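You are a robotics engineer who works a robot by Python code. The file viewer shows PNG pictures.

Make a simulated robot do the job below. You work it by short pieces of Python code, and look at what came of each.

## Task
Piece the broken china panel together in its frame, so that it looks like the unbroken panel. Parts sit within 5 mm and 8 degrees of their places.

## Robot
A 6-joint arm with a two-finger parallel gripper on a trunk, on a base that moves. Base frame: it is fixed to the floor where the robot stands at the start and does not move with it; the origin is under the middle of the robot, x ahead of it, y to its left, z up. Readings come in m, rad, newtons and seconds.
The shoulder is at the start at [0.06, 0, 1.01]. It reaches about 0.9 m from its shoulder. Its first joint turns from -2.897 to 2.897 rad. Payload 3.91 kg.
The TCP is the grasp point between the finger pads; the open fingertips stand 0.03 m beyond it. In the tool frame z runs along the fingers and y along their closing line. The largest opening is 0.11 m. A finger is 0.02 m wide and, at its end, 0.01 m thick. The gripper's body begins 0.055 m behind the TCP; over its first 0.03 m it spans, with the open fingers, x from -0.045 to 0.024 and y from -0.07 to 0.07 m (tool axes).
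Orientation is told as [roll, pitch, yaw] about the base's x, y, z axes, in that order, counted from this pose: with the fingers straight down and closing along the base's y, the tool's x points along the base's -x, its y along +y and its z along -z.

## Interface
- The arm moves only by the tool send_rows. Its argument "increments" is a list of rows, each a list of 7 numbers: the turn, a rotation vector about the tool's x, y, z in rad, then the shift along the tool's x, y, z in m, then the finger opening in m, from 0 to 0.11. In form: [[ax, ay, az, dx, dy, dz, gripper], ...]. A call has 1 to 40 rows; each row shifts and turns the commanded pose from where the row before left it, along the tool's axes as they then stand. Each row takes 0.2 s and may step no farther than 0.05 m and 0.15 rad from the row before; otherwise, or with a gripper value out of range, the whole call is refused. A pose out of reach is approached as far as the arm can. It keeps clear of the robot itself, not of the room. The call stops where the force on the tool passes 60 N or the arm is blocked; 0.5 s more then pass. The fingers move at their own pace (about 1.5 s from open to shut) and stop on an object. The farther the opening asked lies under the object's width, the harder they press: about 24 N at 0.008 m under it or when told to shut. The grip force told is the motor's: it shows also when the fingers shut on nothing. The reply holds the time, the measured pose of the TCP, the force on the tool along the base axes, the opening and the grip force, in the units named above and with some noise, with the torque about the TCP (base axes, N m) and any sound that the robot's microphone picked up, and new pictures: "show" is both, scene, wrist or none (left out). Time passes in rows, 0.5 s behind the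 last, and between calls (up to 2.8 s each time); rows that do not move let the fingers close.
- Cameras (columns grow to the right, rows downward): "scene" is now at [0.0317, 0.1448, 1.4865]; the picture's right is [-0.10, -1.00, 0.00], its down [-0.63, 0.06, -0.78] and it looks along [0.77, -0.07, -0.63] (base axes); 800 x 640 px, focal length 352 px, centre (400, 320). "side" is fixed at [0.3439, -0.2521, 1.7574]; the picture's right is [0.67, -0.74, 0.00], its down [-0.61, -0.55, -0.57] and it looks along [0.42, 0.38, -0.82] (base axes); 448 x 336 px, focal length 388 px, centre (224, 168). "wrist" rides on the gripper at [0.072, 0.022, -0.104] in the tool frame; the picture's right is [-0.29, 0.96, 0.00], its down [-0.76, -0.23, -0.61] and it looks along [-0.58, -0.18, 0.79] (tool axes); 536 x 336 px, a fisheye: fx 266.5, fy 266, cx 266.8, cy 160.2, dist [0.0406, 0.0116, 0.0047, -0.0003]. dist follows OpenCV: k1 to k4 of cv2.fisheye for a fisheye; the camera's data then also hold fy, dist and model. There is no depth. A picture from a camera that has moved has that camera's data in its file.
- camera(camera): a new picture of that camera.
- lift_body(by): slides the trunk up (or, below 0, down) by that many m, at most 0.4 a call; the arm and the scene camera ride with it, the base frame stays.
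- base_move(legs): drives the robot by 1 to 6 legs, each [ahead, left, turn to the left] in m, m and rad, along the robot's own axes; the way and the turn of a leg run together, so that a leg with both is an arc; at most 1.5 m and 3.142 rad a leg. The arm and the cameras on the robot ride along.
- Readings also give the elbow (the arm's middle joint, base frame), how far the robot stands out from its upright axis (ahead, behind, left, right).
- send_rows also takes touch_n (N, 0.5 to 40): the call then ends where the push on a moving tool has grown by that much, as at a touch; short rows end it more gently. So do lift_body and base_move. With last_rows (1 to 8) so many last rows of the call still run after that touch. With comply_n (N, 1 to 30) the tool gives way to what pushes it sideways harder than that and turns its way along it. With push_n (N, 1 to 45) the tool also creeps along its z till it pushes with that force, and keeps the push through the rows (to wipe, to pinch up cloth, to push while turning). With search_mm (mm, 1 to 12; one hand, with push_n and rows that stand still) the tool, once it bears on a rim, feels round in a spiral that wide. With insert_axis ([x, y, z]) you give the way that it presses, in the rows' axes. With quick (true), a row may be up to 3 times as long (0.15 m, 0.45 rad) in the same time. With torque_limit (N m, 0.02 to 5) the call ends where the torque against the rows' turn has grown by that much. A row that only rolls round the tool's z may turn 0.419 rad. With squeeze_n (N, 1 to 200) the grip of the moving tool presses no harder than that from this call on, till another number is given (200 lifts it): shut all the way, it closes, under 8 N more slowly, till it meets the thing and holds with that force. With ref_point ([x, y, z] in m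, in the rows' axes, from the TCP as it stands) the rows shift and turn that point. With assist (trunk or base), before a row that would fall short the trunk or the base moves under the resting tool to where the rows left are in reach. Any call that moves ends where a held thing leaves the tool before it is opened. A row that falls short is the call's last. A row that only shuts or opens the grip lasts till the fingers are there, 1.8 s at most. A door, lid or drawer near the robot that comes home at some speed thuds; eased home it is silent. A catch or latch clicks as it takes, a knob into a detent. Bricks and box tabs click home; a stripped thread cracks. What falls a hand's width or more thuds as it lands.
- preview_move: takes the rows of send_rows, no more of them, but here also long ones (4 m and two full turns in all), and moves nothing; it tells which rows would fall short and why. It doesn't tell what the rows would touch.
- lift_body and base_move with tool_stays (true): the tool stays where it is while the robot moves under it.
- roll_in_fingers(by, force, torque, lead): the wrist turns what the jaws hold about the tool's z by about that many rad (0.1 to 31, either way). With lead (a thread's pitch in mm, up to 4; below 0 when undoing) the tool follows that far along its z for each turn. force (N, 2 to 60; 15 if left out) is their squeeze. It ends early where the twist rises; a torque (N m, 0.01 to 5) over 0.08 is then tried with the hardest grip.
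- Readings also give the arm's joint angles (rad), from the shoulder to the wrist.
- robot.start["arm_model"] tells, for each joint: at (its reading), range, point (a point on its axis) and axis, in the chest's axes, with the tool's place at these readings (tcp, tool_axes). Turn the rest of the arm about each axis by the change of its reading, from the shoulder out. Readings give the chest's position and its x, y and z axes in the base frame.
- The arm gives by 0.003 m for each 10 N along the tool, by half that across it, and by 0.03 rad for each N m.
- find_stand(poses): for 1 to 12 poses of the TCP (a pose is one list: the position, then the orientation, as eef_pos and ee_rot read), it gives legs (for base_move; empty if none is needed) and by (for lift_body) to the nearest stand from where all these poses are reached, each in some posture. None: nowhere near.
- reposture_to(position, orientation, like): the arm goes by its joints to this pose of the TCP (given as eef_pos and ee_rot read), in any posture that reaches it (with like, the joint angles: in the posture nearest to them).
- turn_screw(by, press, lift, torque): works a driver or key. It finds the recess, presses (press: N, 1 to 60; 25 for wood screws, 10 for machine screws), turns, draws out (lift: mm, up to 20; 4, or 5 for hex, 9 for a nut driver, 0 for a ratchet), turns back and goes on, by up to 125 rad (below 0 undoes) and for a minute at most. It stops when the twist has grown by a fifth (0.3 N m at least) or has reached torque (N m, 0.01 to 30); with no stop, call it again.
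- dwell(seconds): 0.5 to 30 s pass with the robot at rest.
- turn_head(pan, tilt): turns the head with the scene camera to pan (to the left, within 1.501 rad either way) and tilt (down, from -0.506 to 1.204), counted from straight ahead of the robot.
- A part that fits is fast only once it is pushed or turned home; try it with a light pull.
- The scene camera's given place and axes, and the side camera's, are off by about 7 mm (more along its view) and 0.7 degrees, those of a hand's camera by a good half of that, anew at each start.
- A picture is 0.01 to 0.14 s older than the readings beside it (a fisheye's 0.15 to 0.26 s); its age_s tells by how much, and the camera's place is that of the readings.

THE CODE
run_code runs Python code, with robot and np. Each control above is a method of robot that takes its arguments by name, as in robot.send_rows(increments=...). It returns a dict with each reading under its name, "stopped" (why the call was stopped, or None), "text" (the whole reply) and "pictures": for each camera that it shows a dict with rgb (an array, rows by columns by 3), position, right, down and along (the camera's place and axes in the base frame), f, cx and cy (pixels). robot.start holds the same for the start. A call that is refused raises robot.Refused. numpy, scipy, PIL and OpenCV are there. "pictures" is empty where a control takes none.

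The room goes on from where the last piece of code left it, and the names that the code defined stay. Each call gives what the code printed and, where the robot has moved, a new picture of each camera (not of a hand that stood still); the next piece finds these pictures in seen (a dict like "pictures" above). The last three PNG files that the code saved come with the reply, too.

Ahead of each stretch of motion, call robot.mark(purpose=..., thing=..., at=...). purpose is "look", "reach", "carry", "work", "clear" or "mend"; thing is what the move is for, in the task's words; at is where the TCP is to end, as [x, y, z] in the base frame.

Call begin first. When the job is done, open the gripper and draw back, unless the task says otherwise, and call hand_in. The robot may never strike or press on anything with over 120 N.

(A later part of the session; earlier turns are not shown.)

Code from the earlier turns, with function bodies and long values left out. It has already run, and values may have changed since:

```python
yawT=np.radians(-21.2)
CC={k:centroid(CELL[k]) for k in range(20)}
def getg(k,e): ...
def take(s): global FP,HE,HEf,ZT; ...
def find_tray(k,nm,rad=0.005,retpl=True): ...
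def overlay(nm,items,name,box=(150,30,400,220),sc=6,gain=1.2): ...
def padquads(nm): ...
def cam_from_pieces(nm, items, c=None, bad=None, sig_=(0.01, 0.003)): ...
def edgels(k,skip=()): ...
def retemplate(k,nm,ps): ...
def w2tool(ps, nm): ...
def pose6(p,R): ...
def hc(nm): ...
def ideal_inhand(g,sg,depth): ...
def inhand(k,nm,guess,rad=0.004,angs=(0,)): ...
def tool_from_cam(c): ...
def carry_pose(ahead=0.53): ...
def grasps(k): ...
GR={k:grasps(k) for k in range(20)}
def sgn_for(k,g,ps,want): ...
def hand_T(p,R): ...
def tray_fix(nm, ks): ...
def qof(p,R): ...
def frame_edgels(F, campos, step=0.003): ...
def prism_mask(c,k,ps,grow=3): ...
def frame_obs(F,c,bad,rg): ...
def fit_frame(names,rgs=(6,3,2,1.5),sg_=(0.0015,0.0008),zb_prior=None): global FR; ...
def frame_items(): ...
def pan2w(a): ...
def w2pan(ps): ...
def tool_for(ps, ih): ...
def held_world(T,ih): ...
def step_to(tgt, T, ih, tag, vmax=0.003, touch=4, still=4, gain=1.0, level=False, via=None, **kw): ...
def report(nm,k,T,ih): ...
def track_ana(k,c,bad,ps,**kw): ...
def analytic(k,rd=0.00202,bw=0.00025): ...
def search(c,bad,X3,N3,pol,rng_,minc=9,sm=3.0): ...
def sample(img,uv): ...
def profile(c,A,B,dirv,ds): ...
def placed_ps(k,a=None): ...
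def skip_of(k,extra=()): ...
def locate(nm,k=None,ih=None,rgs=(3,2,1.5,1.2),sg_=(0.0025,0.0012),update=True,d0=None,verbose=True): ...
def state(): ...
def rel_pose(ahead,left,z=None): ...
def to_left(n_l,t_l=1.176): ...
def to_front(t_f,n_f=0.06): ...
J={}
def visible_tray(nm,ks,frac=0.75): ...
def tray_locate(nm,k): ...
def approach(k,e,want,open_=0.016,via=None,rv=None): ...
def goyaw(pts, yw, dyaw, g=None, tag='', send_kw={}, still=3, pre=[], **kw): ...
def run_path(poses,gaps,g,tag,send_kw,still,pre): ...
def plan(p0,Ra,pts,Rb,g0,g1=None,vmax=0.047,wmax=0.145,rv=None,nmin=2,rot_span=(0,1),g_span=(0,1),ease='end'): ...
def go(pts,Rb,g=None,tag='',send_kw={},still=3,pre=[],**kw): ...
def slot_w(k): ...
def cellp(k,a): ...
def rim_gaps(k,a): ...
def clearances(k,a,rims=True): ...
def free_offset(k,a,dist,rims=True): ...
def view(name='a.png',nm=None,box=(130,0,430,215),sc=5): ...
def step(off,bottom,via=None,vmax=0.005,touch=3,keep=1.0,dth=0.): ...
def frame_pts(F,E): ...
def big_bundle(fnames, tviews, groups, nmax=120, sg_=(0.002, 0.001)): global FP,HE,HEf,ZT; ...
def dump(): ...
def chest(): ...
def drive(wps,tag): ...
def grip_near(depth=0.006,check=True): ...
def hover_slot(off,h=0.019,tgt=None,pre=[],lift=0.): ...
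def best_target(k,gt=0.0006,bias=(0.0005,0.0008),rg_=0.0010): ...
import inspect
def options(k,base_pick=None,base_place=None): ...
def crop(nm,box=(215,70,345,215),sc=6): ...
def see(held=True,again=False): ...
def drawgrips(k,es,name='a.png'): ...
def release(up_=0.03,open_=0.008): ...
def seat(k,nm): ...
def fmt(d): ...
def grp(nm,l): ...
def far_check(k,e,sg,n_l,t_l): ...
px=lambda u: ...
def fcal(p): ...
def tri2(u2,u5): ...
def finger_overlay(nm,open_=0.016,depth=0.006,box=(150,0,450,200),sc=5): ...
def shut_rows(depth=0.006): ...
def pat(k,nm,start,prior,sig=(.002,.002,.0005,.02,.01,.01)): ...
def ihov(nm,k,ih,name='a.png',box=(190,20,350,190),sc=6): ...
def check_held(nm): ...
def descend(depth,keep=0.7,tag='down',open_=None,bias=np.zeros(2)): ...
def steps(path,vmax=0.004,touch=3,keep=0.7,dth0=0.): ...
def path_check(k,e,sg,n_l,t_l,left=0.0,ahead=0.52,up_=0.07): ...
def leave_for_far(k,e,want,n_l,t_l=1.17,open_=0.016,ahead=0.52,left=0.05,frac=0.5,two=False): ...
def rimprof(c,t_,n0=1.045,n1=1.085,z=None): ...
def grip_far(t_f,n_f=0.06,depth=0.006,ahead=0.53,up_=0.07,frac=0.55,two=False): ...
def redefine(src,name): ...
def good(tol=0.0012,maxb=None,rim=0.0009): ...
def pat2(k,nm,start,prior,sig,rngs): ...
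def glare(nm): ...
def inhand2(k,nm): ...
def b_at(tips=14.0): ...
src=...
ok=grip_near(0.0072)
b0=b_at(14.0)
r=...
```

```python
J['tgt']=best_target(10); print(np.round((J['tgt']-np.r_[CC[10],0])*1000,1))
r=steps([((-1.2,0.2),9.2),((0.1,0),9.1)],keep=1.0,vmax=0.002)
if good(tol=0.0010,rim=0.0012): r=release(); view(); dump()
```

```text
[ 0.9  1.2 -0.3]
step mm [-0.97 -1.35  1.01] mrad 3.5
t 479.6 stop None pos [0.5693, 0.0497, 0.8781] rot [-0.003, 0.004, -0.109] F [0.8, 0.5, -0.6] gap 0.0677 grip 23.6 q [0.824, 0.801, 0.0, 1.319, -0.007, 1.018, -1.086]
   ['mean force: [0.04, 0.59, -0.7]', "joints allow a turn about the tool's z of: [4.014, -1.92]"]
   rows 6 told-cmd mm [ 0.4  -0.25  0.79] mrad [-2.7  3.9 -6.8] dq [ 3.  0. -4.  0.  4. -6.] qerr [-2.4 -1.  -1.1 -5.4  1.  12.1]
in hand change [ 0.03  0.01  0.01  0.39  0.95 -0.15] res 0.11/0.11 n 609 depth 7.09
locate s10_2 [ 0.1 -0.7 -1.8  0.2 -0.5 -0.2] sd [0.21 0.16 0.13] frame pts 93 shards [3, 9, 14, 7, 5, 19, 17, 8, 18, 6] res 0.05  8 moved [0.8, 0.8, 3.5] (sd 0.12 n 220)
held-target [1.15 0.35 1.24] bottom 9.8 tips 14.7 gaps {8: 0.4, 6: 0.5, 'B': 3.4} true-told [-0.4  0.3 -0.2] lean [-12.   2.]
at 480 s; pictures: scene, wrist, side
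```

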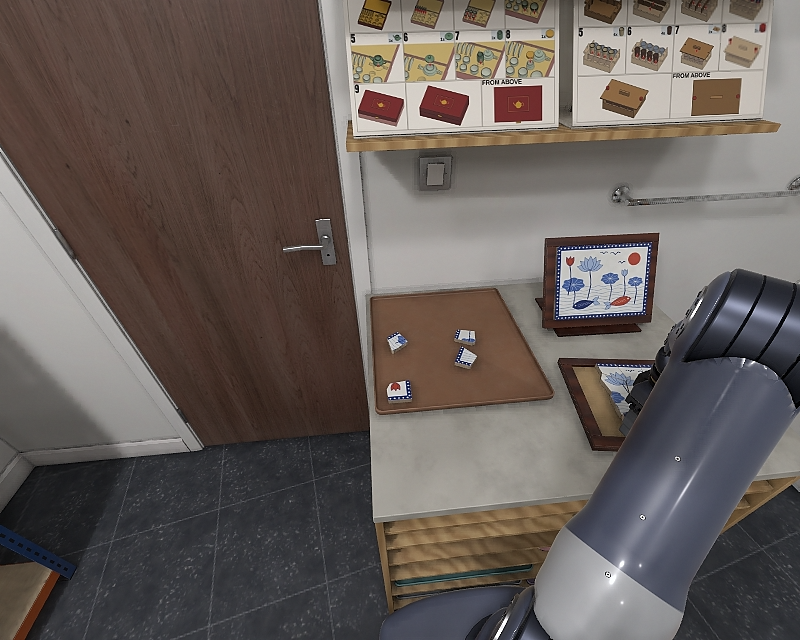

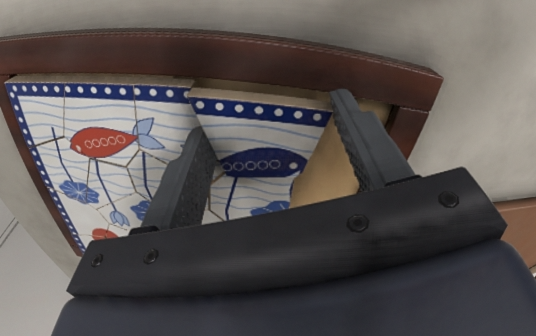

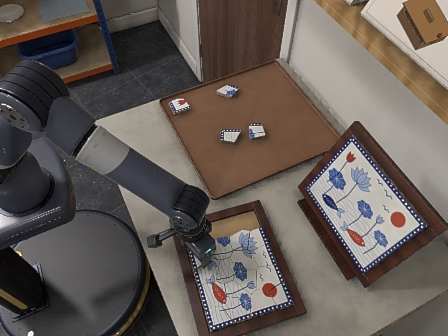

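```python
r=release(); view(); dump()
drawgrips(2,[2,0],'b.png'); drawgrips(12,[2,3,0],'c.png')
```

```text
t 481.6 stop None pos [0.5697, 0.0495, 0.9087] rot [-0.003, 0.006, -0.109] F [0.9, -0.2, 0.6] gap 0.0767 grip 0.1 q [0.824, 0.754, 0.0, 1.299, -0.007, 1.087, -1.086]
   ['mean force: [-0.27, -0.22, -0.1]', "joints allow a turn about the tool's z of: [4.014, -1.92]"]
   rows 8 told-cmd mm [0.64 1.19 2.04] mrad [-2.5  4.6 -6.5] dq [ -0. -47. -21.   0.  69.  -0.] qerr [-4.1 -5.4  2.5 -5.8  2.2 13.3]
locate r10 [ 0.  -0.5 -1.2 -1.  -0.4  0.6] sd [0.21 0.2  0.13] frame pts 111 shards [3, 9, 14, 7, 5, 4, 19, 17, 8, 18, 13, 6, 10] res 0.05  10 moved [-0.3, -0.5, 10.9] (sd 0.12 n 220)
seat: height 0.19 tilt [-15.   5.] sd [0.2 5.6 4.7] res 0.12 n 671
seat: height 0.28 tilt [-11.   5.] sd [0.2 7.  4.9] res 0.12 n 644
gaps {8: 0.6, 6: 0.8, 'B': 2.5}
laid: {3: [1.6, 1.1, 0.5], 9: [-0.3, 1.3, -5.6], 14: [-0.2, 1.1, -5.0], 16: [0.4, 0.7, 1.7], 7: [0.5, 1.7, -9.7], 15: [0.8, -0.2, -3.5], 5: [0.6, 0.9, -10.8], 4: [1.0, 0.2, 0.0], 19: [1.0, 0.7, 4.8], 17: [0.8, 1.5, -4.5], 8: [1.5, 1.1, 3.2], 18: [-0.1, 1.3, -8.1], 1: [1.3, 0.8, -3.9], 13: [-0.1, 0.6, -6.5], 6: [0.4, 0.7, 3.0], 10: [1.7, 1.0, 11.8]}
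at 482 s; pictures: scene, wrist, side, a.png, b.png, c.png
```

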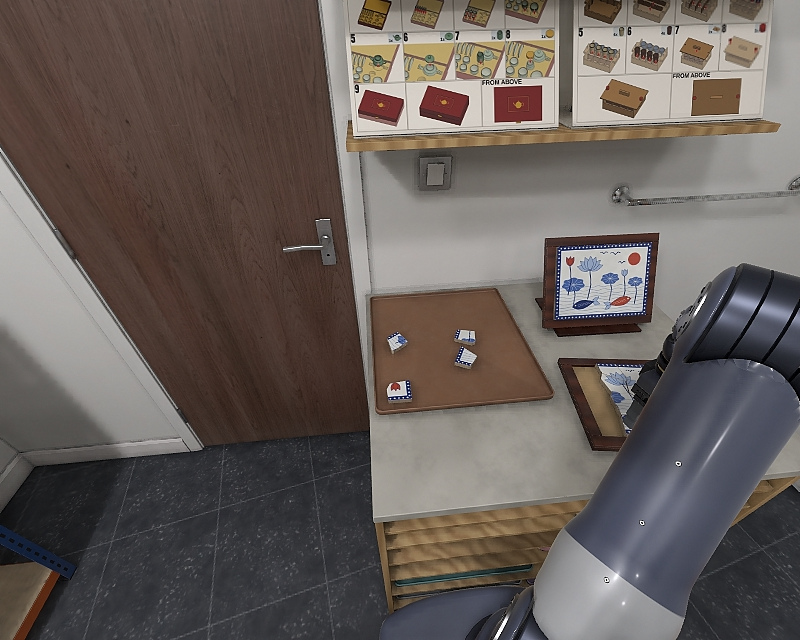

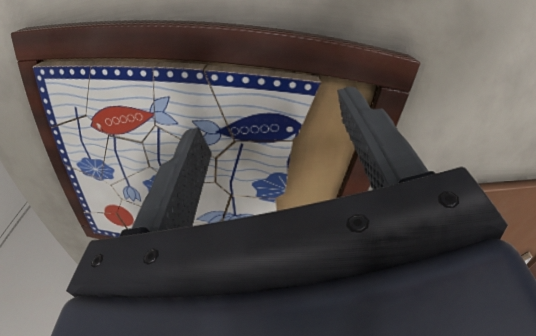

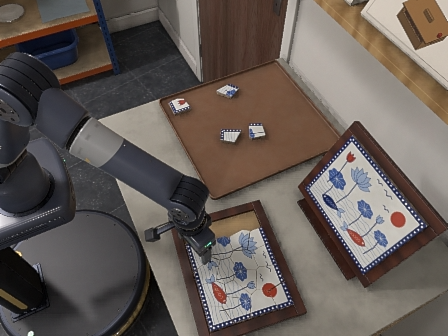

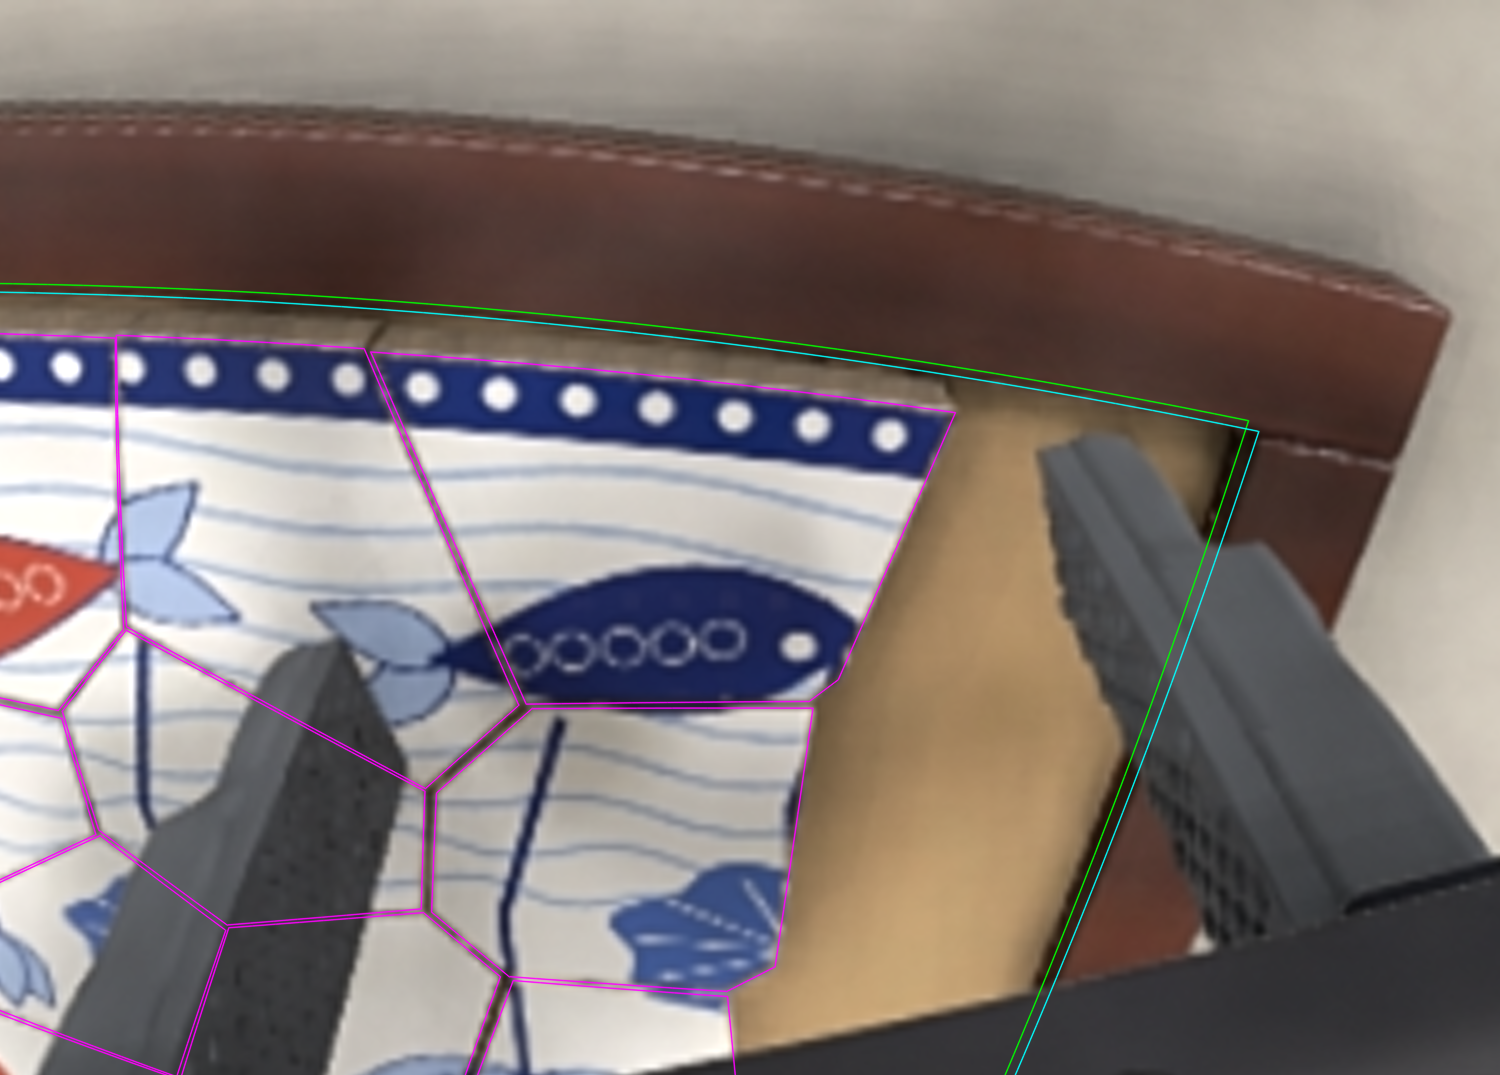

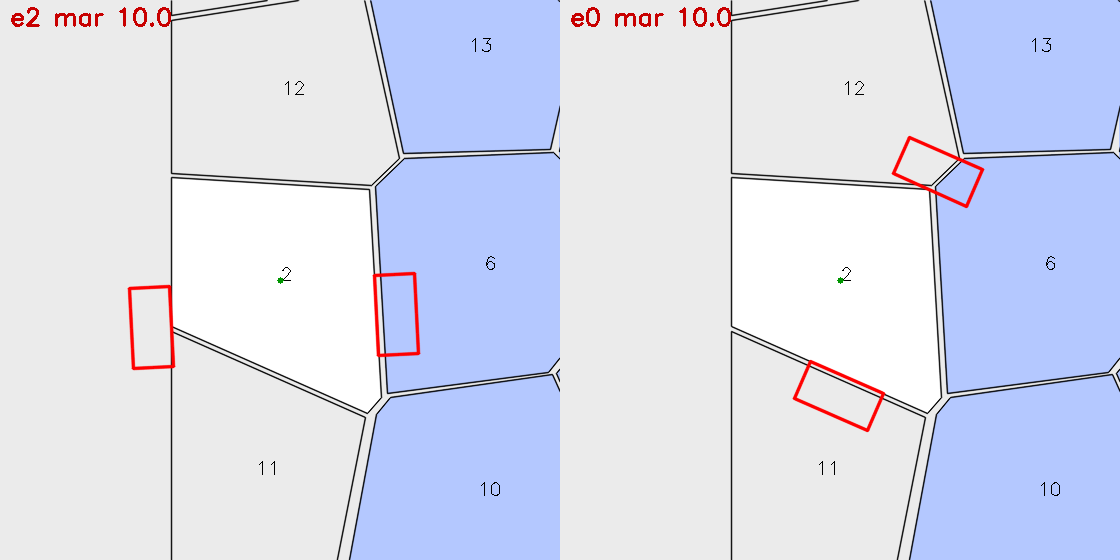

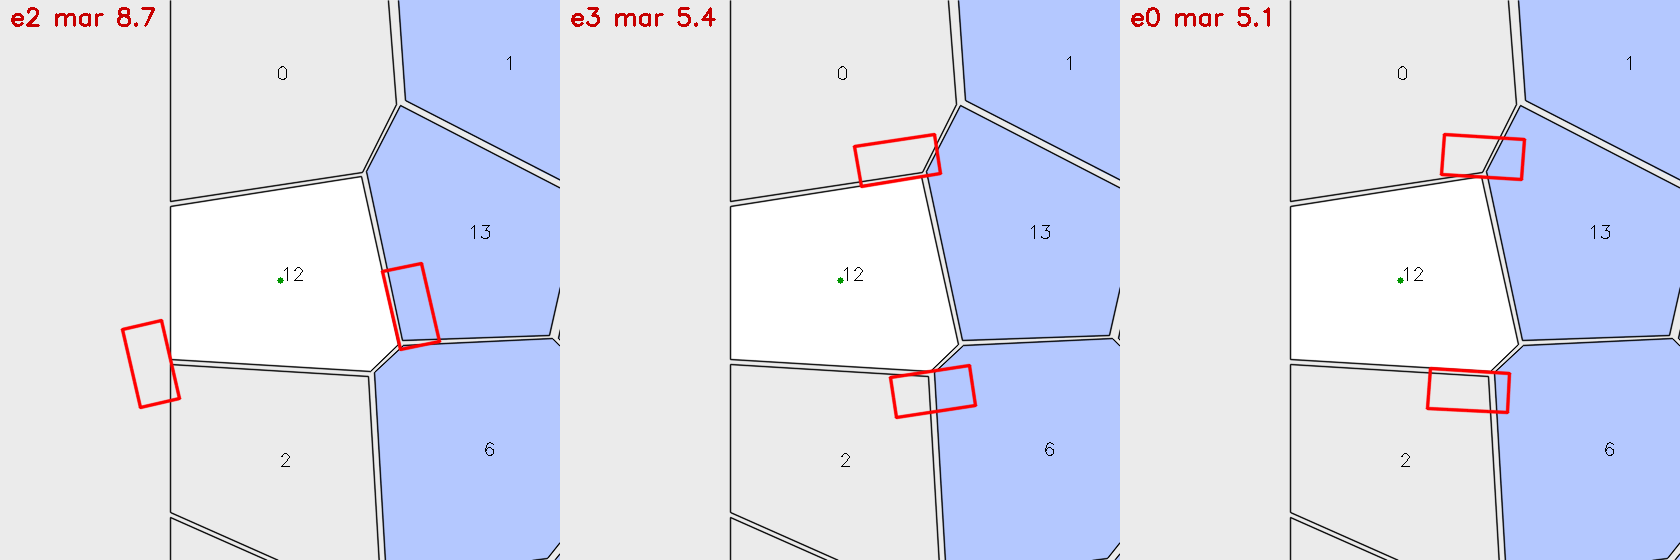

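```python
g=dict(getg(2,2)); g['e']=12; g['x0']=0.0075; GR[2].append(g)
r=approach(2,12,yawT+np.radians(-53))
if not r['stopped']:
    r=descend(0.0072,keep=0.7)
```

```text
q [-0.16  1.34  0.    0.25 -0.    1.55  1.08] ik 0.0000 shelf 0.224 finger room (np.float64(100.6), 0) reach 0.687
t 486.8 stop None pos [1.0543, 0.3786, 0.8778] rot [-0.004, -0.002, -1.302] F [0.2, 0.0, 0.1] gap 0.0678 grip 0.1 q [-0.157, 1.365, 0.0, 0.208, -0.002, 1.571, 1.084]
   ['mean force: [-0.09, 0.08, 0.16]', "joints allow a turn about the tool's z of: [1.92, -4.014]"]
   rows 23 told-cmd mm [ 3.88 -1.59 -2.74] mrad [-3.6  3.6 -7.1] dq [ -988.   589. -1055.     0.   466.  2180.] qerr [ -0.2  35.4 -64.1  -4.3  31.5   7.2]
tray h2 [0, 2] cc 0.96 [ 3.5 -0.3 -1.9 -0.8  0.1 -0.2] res 0.05
shard vs map [ 0.01  0.08  0.13  0.64  1.97 -0.  ] res 0.11
step [ -1.92   0.73 -17.16] 4.3
t 488.8 stop None pos [1.051, 0.3792, 0.8602] rot [-0.002, -0.002, -1.302] F [0.7, 0.6, 0.0] gap 0.0678 grip 0.0 q [-0.155, 1.361, 0.0, 0.265, -0.002, 1.517, 1.082]
   ['mean force: [-0.13, 0.06, -0.28]', "joints allow a turn about the tool's z of: [1.92, -4.014]"]
   rows 9 told-cmd mm [ 1.27 -3.96 -2.1 ] mrad [-2.   4.1 -9.7] dq [ -0.   2.  47.   0. -49.  -4.] qerr [  4.4  19.4 -33.4  -2.8  17.6   5.4]
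tray g2 [2] cc 0.98 [-0.5 -0.3  1.1  0.8 -1.7 -0.3] res 0.03
in hand 2 cc 0.98 rms 0.10 n 670 depth 8.02 vs guess [-1.8   0.42  0.82  6.61] tilt [6.4 2.5] sd [0.08 0.03 0.13 1.79 4.09 2.85]
at 489 s; pictures: scene, wrist, side
```

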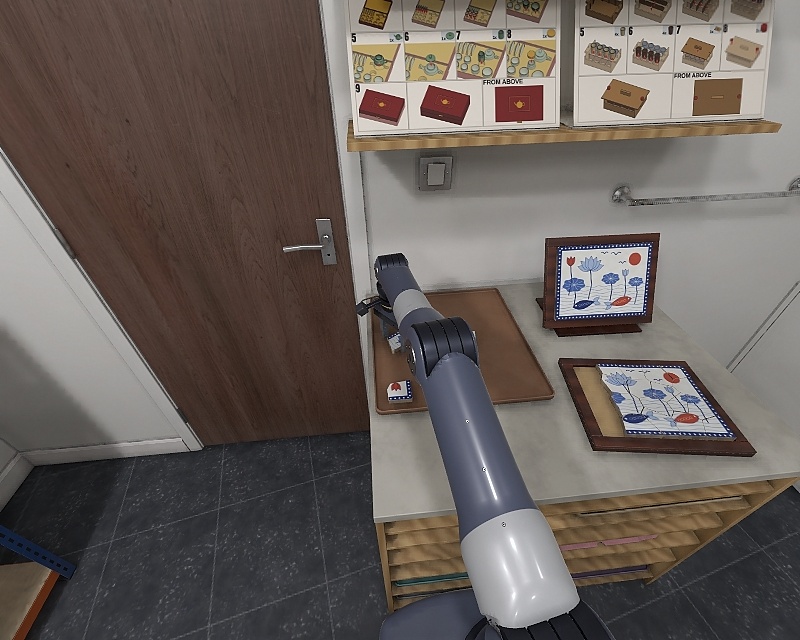

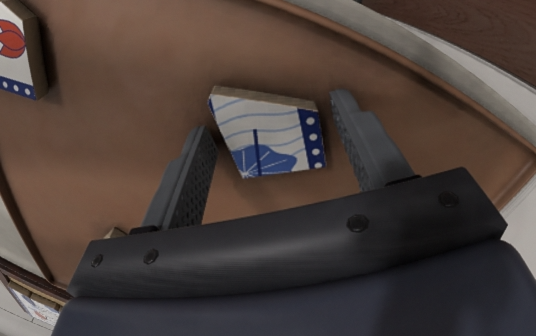

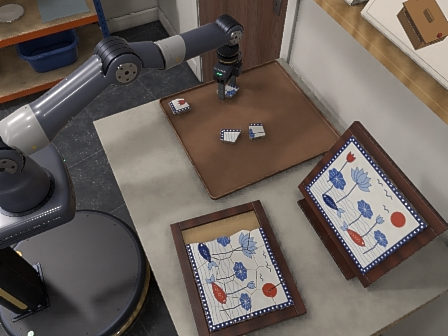

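```python
ok=grip_near(0.0069)
if ok:
    tg=best_target(2); off=free_offset(2,tg,0.004,rims=False); print(off)
    r=hover_slot(off,h=0.020,tgt=tg,lift=1)
    view()
```

```text
trim [-1.8  0.4  1.1]
t 491.2 stop None pos [1.0509, 0.3816, 0.8797] rot [-0.004, -0.002, -1.301] F [0.5, -0.2, -1.0] gap 0.0505 grip 23.7 q [-0.159, 1.332, 0.0, 0.265, -0.003, 1.548, 1.086]
   ["joints allow a turn about the tool's z of: [1.92, -4.014]"]
   rows 9 told-cmd mm [ 0.79 -1.85 -2.66] mrad [-1.2  4.6 -9.8] dq [ -0. -17. -25.  -0.  42.  -0.] qerr [  1.8  14.9 -22.4  -2.1  11.7   8.1]
in hand 2 cc 0.94 rms 0.11 n 604 depth 8.13 vs guess [ 0.53 -0.08  1.12  6.84] tilt [6.5 2.8] sd [0.12 0.03 0.19 2.11 5.02 3.48]
  by pattern: depth 7.89 minus outline fit [ 0.14 -0.02 -0.24  0.77  1.65 -1.58] res 0.09 0.10
[-0.00397809  0.00041811]
target [0.9 0.4 0.5] {13: 9.1, 6: 0.5, 10: 1.3, 'L': 2.9} hover {6: 4.5, 10: 4.6, 'L': -1.1}
t 496.9 stop None pos [0.6397, 0.0671, 0.8874] rot [-0.005, 0.002, -0.479] F [0.8, -0.2, -1.5] gap 0.0505 grip 24.2 q [0.686, 0.817, 0.0, 1.257, -0.005, 1.065, -0.579]
   ['mean force: [-0.07, 0.06, -0.51]', "joints allow a turn about the tool's z of: [3.491, -2.443]"]
   rows 25 told-cmd mm [ 1.17 -0.94 -0.05] mrad [-3.6  1.7 -2.8] dq [  850.  -505.   981.    -0.  -476. -1665.] qerr [-2.4  2.2 -3.9 -3.8 -0.6  7. ]
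in hand change [ 0.06 -0.01 -0.03  0.17  0.41 -0.24] res 0.10/0.11 n 511 depth 7.98
locate s2_0 [-0.9 -0.3 -1.  -2.1 -0.9 -2.1] sd [0.16 0.18 0.13] frame pts 107 shards [9, 14, 16, 7, 5, 4, 19, 17, 8, 18, 13, 6, 10] res 0.05 
held-target [-2.05 -0.44 -1.94] bottom 21.1 tips 25.2 gaps {13: 11.4, 6: 2.6, 10: 2.7, 'L': 0.9} true-told [-2.9 -0.2  1.2] lean [ 3. -0.]
at 497 s; pictures: scene, wrist, side, a.png
```

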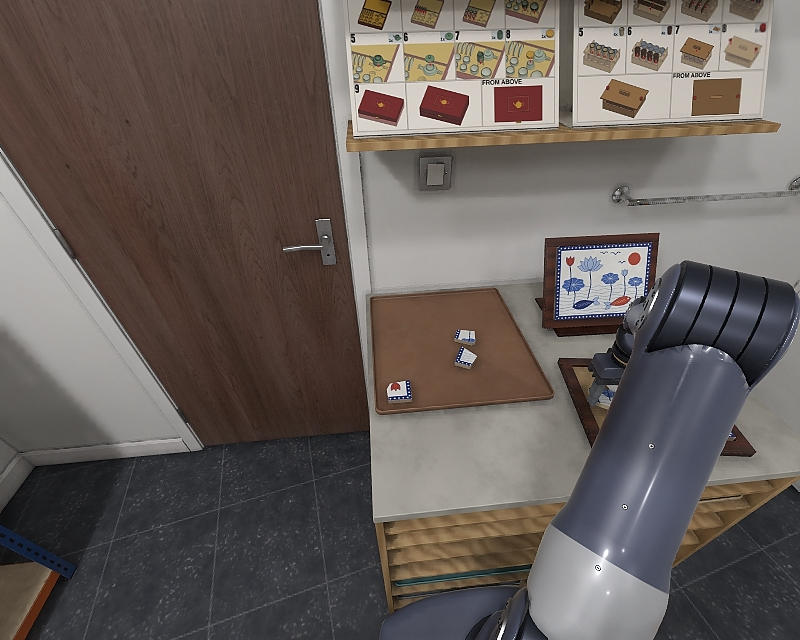

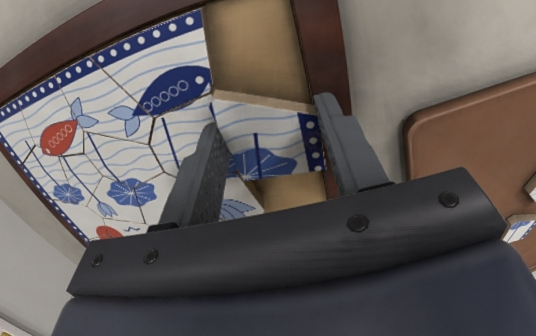

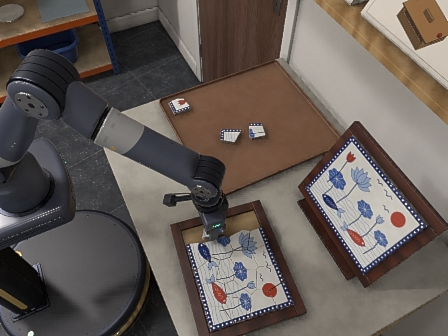

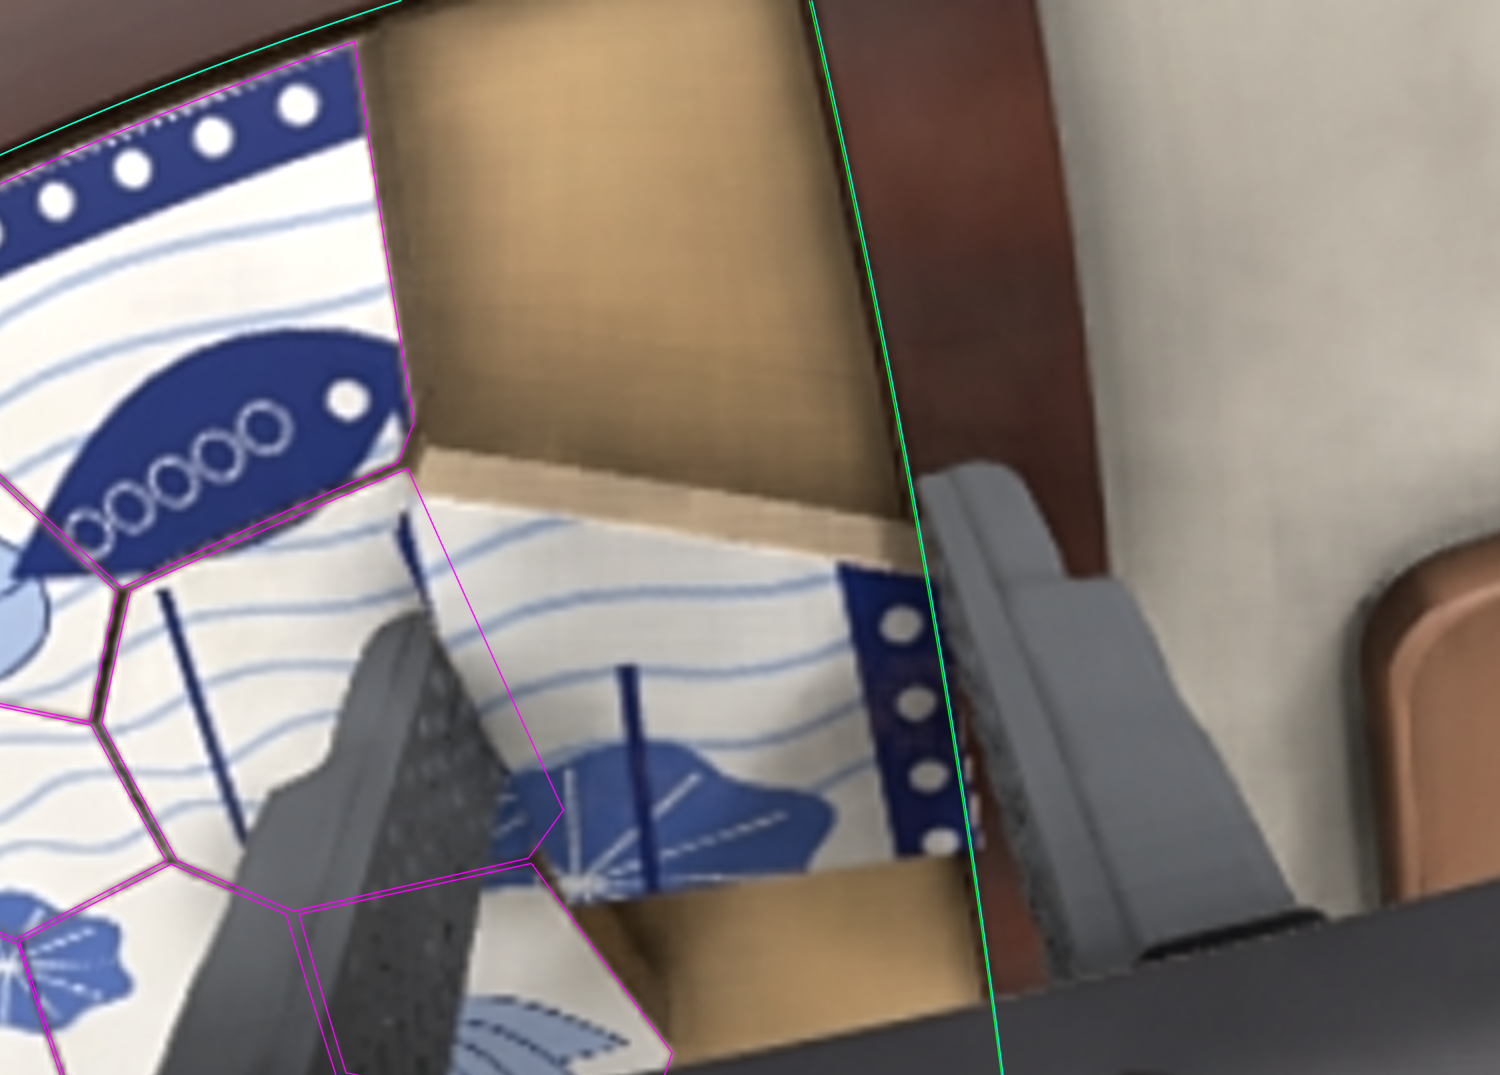

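```python
J['tgt']=best_target(2); b0=b_at(13.9); print(b0)
r=steps([((-2.4,-0.2),b0+4),((-2.0,-0.1),b0),((-0.2,0),b0)],keep=0.8)
if good(tol=0.0011,rim=0.0015): r=release(); view(); dump()
```

```text
9.895647468678868
step mm [ -0.37  -2.07 -11.26] mrad 1.4
t 498.9 stop None pos [0.6394, 0.0658, 0.8749] rot [-0.006, -0.001, -0.48] F [-0.5, -0.2, -1.0] gap 0.0505 grip 23.8 q [0.689, 0.836, 0.0, 1.262, -0.005, 1.04, -0.581]
   ['mean force: [-0.13, 0.09, -1.01]', "joints allow a turn about the tool's z of: [3.491, -2.443]"]
   rows 9 told-cmd mm [-0.84  0.12  0.74] mrad [-5.2  2.8 -3.3] dq [  3.  22.  -0.  -0. -21.  -4.] qerr [-0.7 -3.8  4.5 -5.8 -3.9  7. ]
in hand change [ 0.05 -0.   -0.02  0.01  0.3  -0.04] res 0.10/0.10 n 512 depth 7.99
locate s2_1 [-0.   0.4  0.5 -0.6 -0.5 -0. ] sd [0.15 0.16 0.12] frame pts 76 shards [9, 14, 7, 5, 4, 19, 17, 8, 18, 13, 6, 10] res 0.04 
held-target [-1.16 -0.09 -2.11] bottom 9.2 tips 13.2 gaps {13: 10.4, 6: 1.7, 10: 2.2, 'L': 1.8} true-told [-0.7 -0.2 -0.3] lean [3. 1.]
at 499 s; pictures: scene, wrist, side
```

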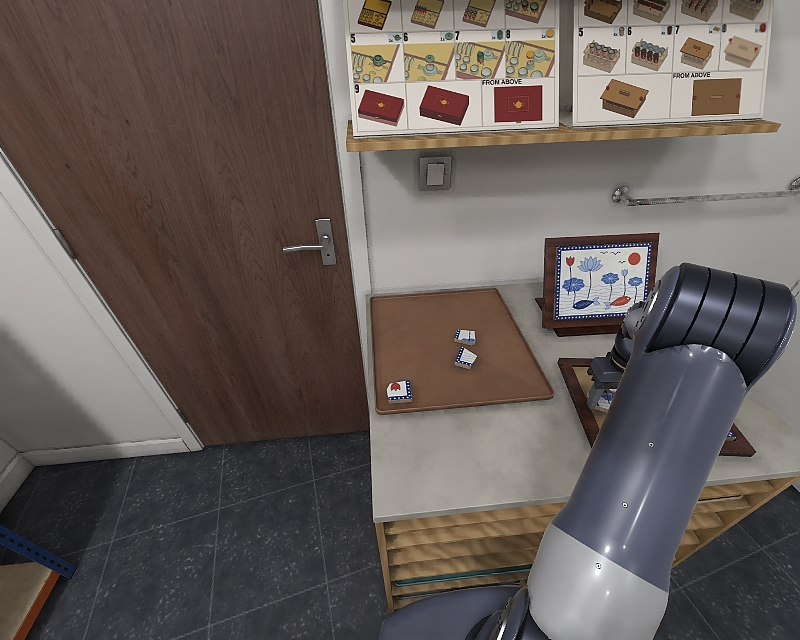

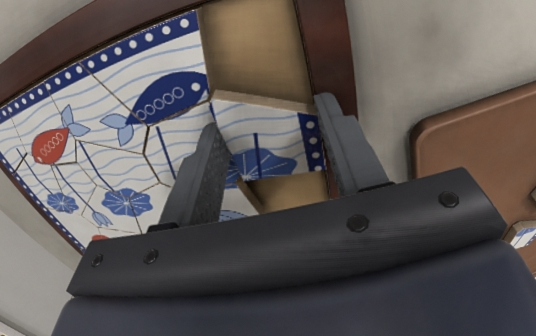

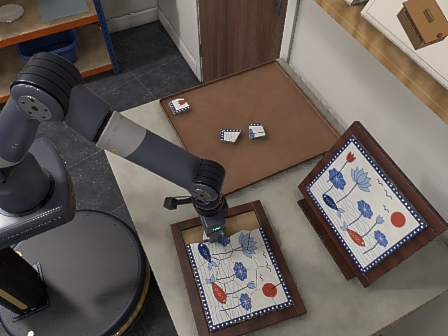

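```python
r=release(); view(); dump()
```

```text
t 500.9 stop None pos [0.6391, 0.0665, 0.9065] rot [-0.005, 0.0, -0.476] F [0.5, -0.2, 1.0] gap 0.0598 grip 0.0 q [0.689, 0.791, 0.0, 1.237, -0.005, 1.108, -0.581]
   ['mean force: [-0.3, -0.32, -0.21]', "joints allow a turn about the tool's z of: [3.491, -2.443]"]
   rows 8 told-cmd mm [-0.44  0.12  0.03] mrad [-4.1  3.8 -5.4] dq [ -0. -46. -21.   0.  67.  -0.] qerr [-1.4 -1.6  2.9 -5.9 -3.   9.5]
locate r2 [-0.8  2.1 -0.7 -0.8  0.  -0.4] sd [0.17 0.19 0.13] frame pts 153 shards [3, 9, 14, 16, 7, 5, 4, 19, 17, 8, 18, 1, 13, 6, 10, 2] res 0.05  2 moved [-0.6, 0.2, 5.8] (sd 0.12 n 220)
seat: height 0.34 tilt [8. 4.] sd [0.3 7.3 5.5] res 0.11 n 621
seat: height 0.40 tilt [ 4. -1.] sd [0.3 8.6 8.2] res 0.11 n 549
gaps {13: 11.1, 6: 2.4, 10: 2.7, 'L': 1.1}
laid: {3: [1.6, 1.0, -0.1], 9: [-0.3, 1.2, -5.3], 14: [-0.2, 1.1, -5.2], 16: [0.4, 0.6, 1.6], 7: [0.6, 1.7, -9.6], 15: [0.8, -0.2, -3.5], 5: [0.6, 0.9, -8.2], 4: [0.9, 0.4, 0.5], 19: [1.1, 0.8, 5.0], 17: [1.0, 1.6, -3.0], 8: [1.7, 1.2, 4.7], 18: [-0.1, 1.4, -7.8], 1: [1.2, 0.8, -3.5], 13: [0.2, 0.4, -2.7], 6: [0.5, 0.8, 3.1], 10: [1.9, 1.1, 11.9], 2: [-0.8, 0.4, 4.2]}
at 501 s; pictures: scene, wrist, side, a.png
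```

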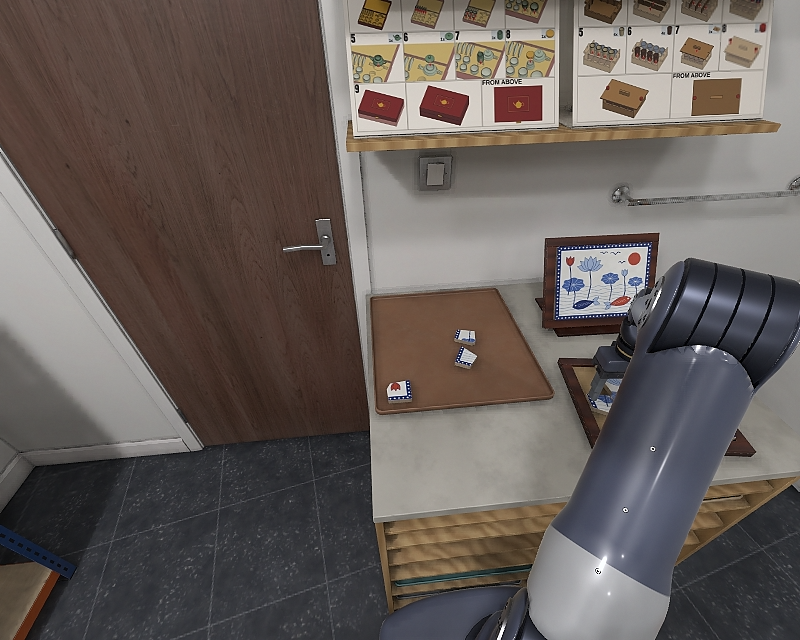

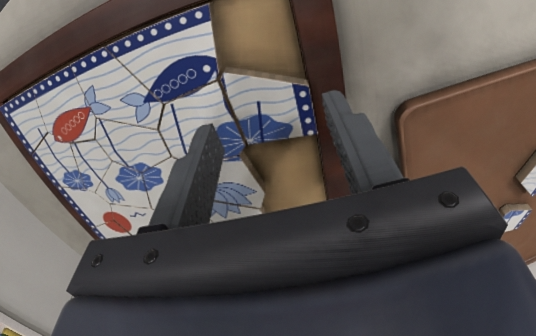

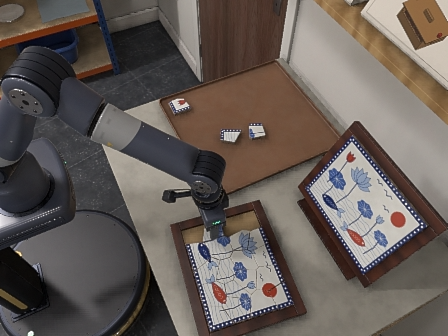

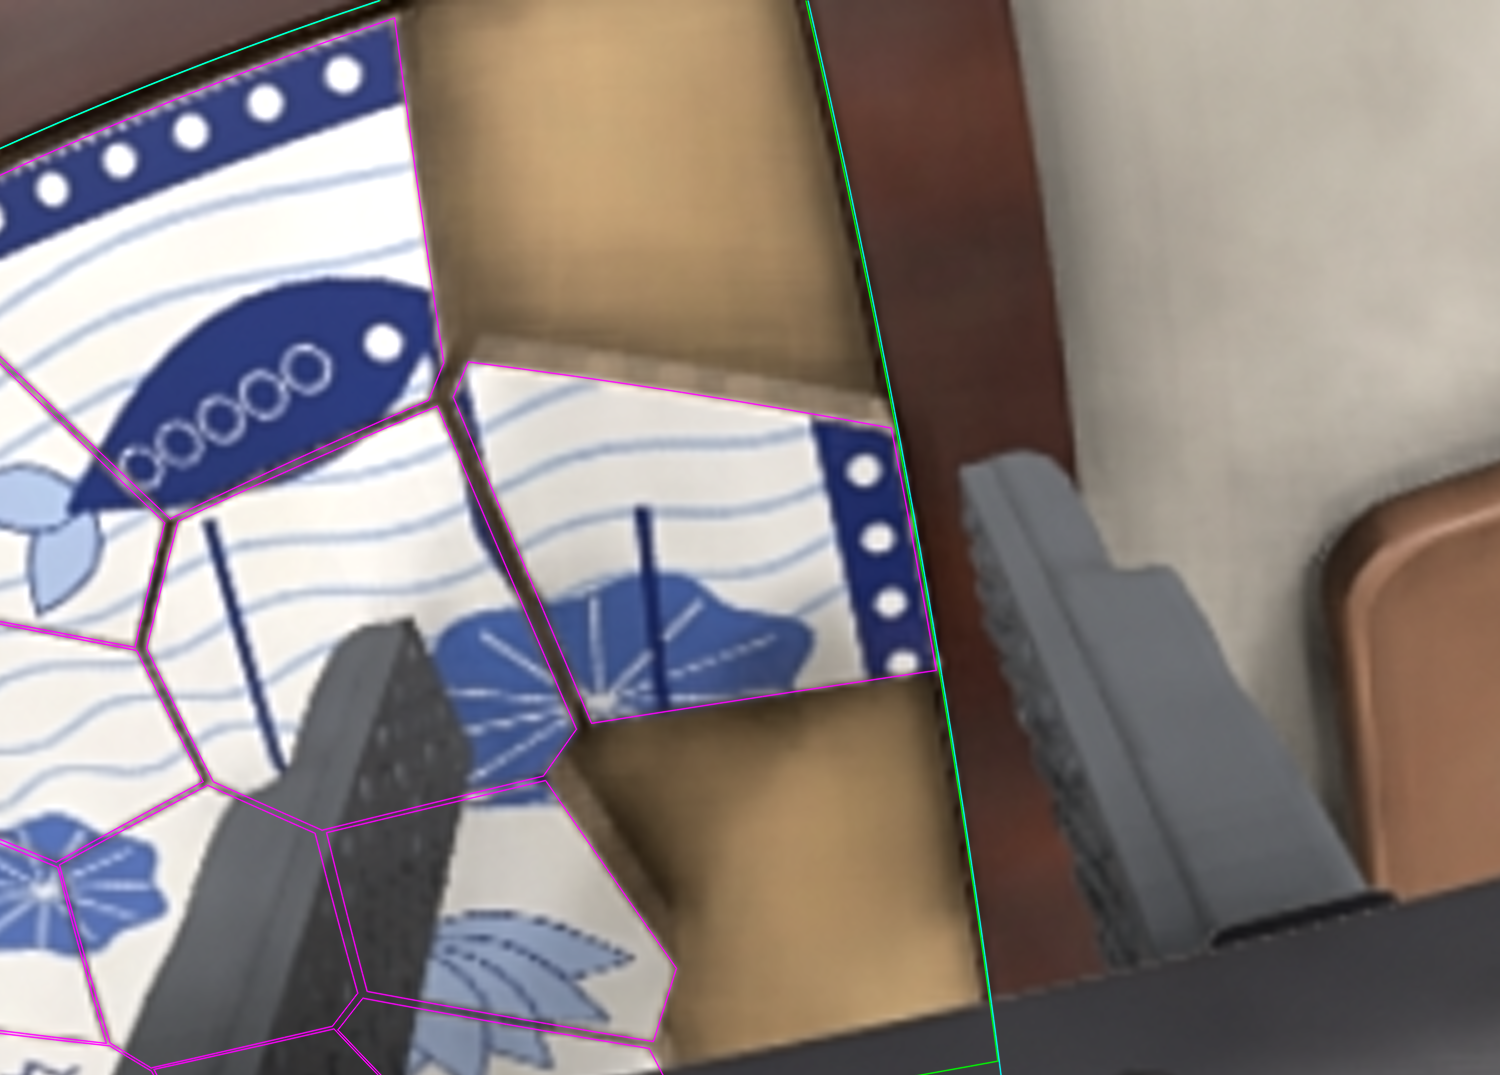

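```python
r=approach(12,2,yawT+np.radians(-11))
if not r['stopped']:
    r=descend(0.0068,keep=0.7)
```

```text
q [ 0.13  1.26  0.    0.42 -0.    1.46  0.07] ik 0.0000 shelf 0.226 finger room (np.float64(22.5), 11) reach 0.672
t 504.2 stop None pos [0.9735, 0.203, 0.878] rot [-0.004, 0.001, -0.572] F [-0.6, 0.9, 0.0] gap 0.0726 grip 0.0 q [0.129, 1.276, 0.0, 0.387, -0.003, 1.48, 0.072]
   ['mean force: [0.21, -0.02, -0.04]', "joints allow a turn about the tool's z of: [2.793, -2.967]"]
   rows 16 told-cmd mm [ 1.77 -0.33 -1.05] mrad [-2.5  3.7 -5.3] dq [-561.  469. -826.    0.  357.  656.] qerr [ -2.   11.5 -20.1  -3.9  10.7   7.8]
tray h12 [12] cc 0.96 [-4.3  1.  -2.  -0.4 -0.9  0.7] res 0.07
shard vs map [-0.01  0.01  0.   -0.85  0.61  0.14] res 0.08
step [ -1.14   0.54 -17.27] 0.6
t 506.2 stop None pos [0.972, 0.202, 0.8601] rot [-0.004, 0.001, -0.572] F [0.2, 0.7, 1.4] gap 0.0726 grip 0.1 q [0.131, 1.292, 0.0, 0.41, -0.003, 1.442, 0.072]
   ['mean force: [-0.24, 0.03, -0.04]', "joints allow a turn about the tool's z of: [2.793, -2.967]"]
   rows 9 told-cmd mm [ 2.62 -1.31 -3.18] mrad [-0.2  2.9 -5.5] dq [  0.  12.  28.   0. -40.  -1.] qerr [ -0.6  19.8 -30.6  -1.6  13.3   6.3]
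tray g12 [12] cc 0.98 [-5.3  0.1 -2.8 -0.5 -0.7 -0.2] res 0.04
in hand 12 cc 0.98 rms 0.06 n 356 depth 8.27 vs guess [-1.43  0.41  1.47  2.46] tilt [5.6 3.2] sd [0.09 0.03 0.13 1.51 3.12 2.38]
at 506 s; pictures: scene, wrist, side
```

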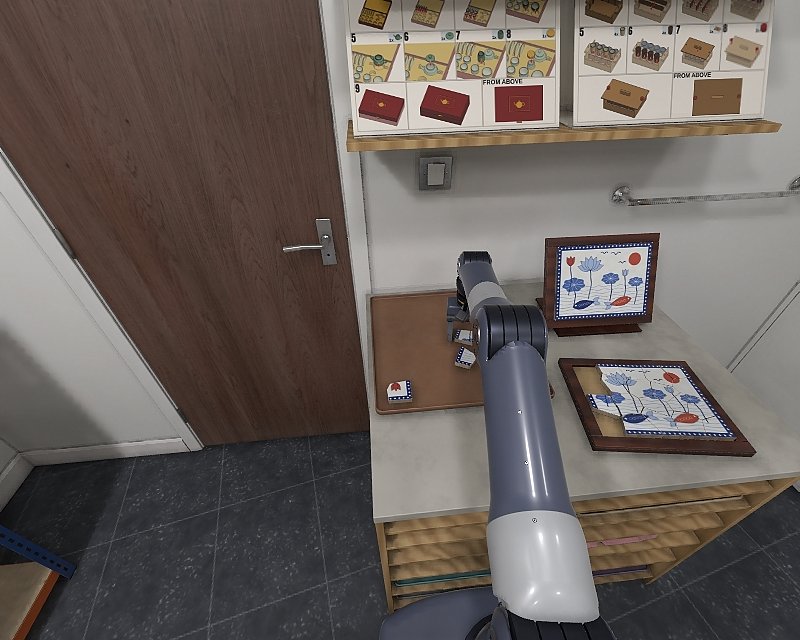

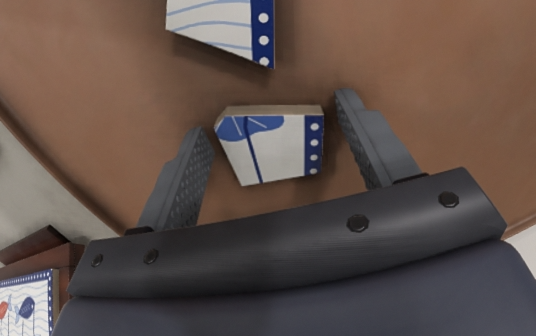

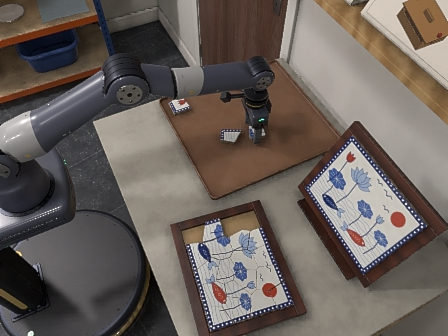

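```python
ok=grip_near(0.0063)
if ok:
    tg=best_target(12); off=free_offset(12,tg,0.0045,rims=False); print(off)
    r=hover_slot(off,h=0.020,tgt=tg,lift=1)
    view()
```

```text
trim [-1.4  0.4  2. ]
t 508.7 stop None pos [0.9712, 0.2036, 0.8811] rot [-0.004, 0.003, -0.572] F [-0.1, -0.5, -0.6] gap 0.056 grip 24.4 q [0.131, 1.262, 0.0, 0.403, -0.003, 1.48, 0.072]
   ["joints allow a turn about the tool's z of: [2.793, -2.967]"]
   rows 9 told-cmd mm [ 2.04 -0.67 -2.73] mrad [-0.8  5.3 -7.6] dq [ -0. -20. -19.  -0.  40.  -0.] qerr [ -1.6  16.9 -25.9  -3.3  13.2   9.5]
in hand 12 cc 0.95 rms 0.08 n 329 depth 6.11 vs guess [ 0.96 -0.14 -0.39  4.55] tilt [9.1 0.7] sd [0.11 0.03 0.16 1.61 3.35 2.72]
  by pattern: depth 6.07 minus outline fit [-0.    0.   -0.04  0.17  2.64  2.82] res 0.06 0.08
[-0.00334415  0.00301109]
target [ 0.8 -0.1  0.4] {13: 0.6, 6: 0.2, 2: 0.6, 'L': 2.8} hover {13: 3.2, 6: 4.7, 2: 3.4, 'L': -0.5}
t 512.3 stop None pos [0.6753, 0.0448, 0.8898] rot [-0.006, 0.002, -0.314] F [-1.0, -0.9, -0.3] gap 0.056 grip 23.9 q [0.651, 0.906, 0.0, 1.082, -0.007, 1.154, -0.707]
   ['mean force: [-0.09, 0.03, -1.03]', "joints allow a turn about the tool's z of: [3.665, -2.269]"]
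   rows 18 told-cmd mm [-0.03 -1.31  0.71] mrad [-1.9  4.9 -5.3] dq [ 524. -344.  661.   -0. -317. -783.] qerr [-0.6  2.3 -6.7 -5.7  5.4  8.2]
in hand change [ 0.01  0.01  0.02  0.53  0.89 -0.32] res 0.08/0.07 n 246 depth 6.11
locate s12_0 [-1.2  0.9 -1.4  0.5 -0.8 -0.3] sd [0.12 0.14 0.11] frame pts 101 shards [3, 9, 14, 16, 7, 15, 5, 4, 19, 17, 8, 1, 13, 6, 10, 2] res 0.05 
held-target [-2.7   2.92 -3.18] bottom 20.5 tips 26.4 gaps {13: 2.6, 6: 4.2, 2: 3.2, 'L': 0.1} true-told [-0.3  0.9 -0.2] lean [9. 2.]
at 512 s; pictures: scene, wrist, side, a.png
```

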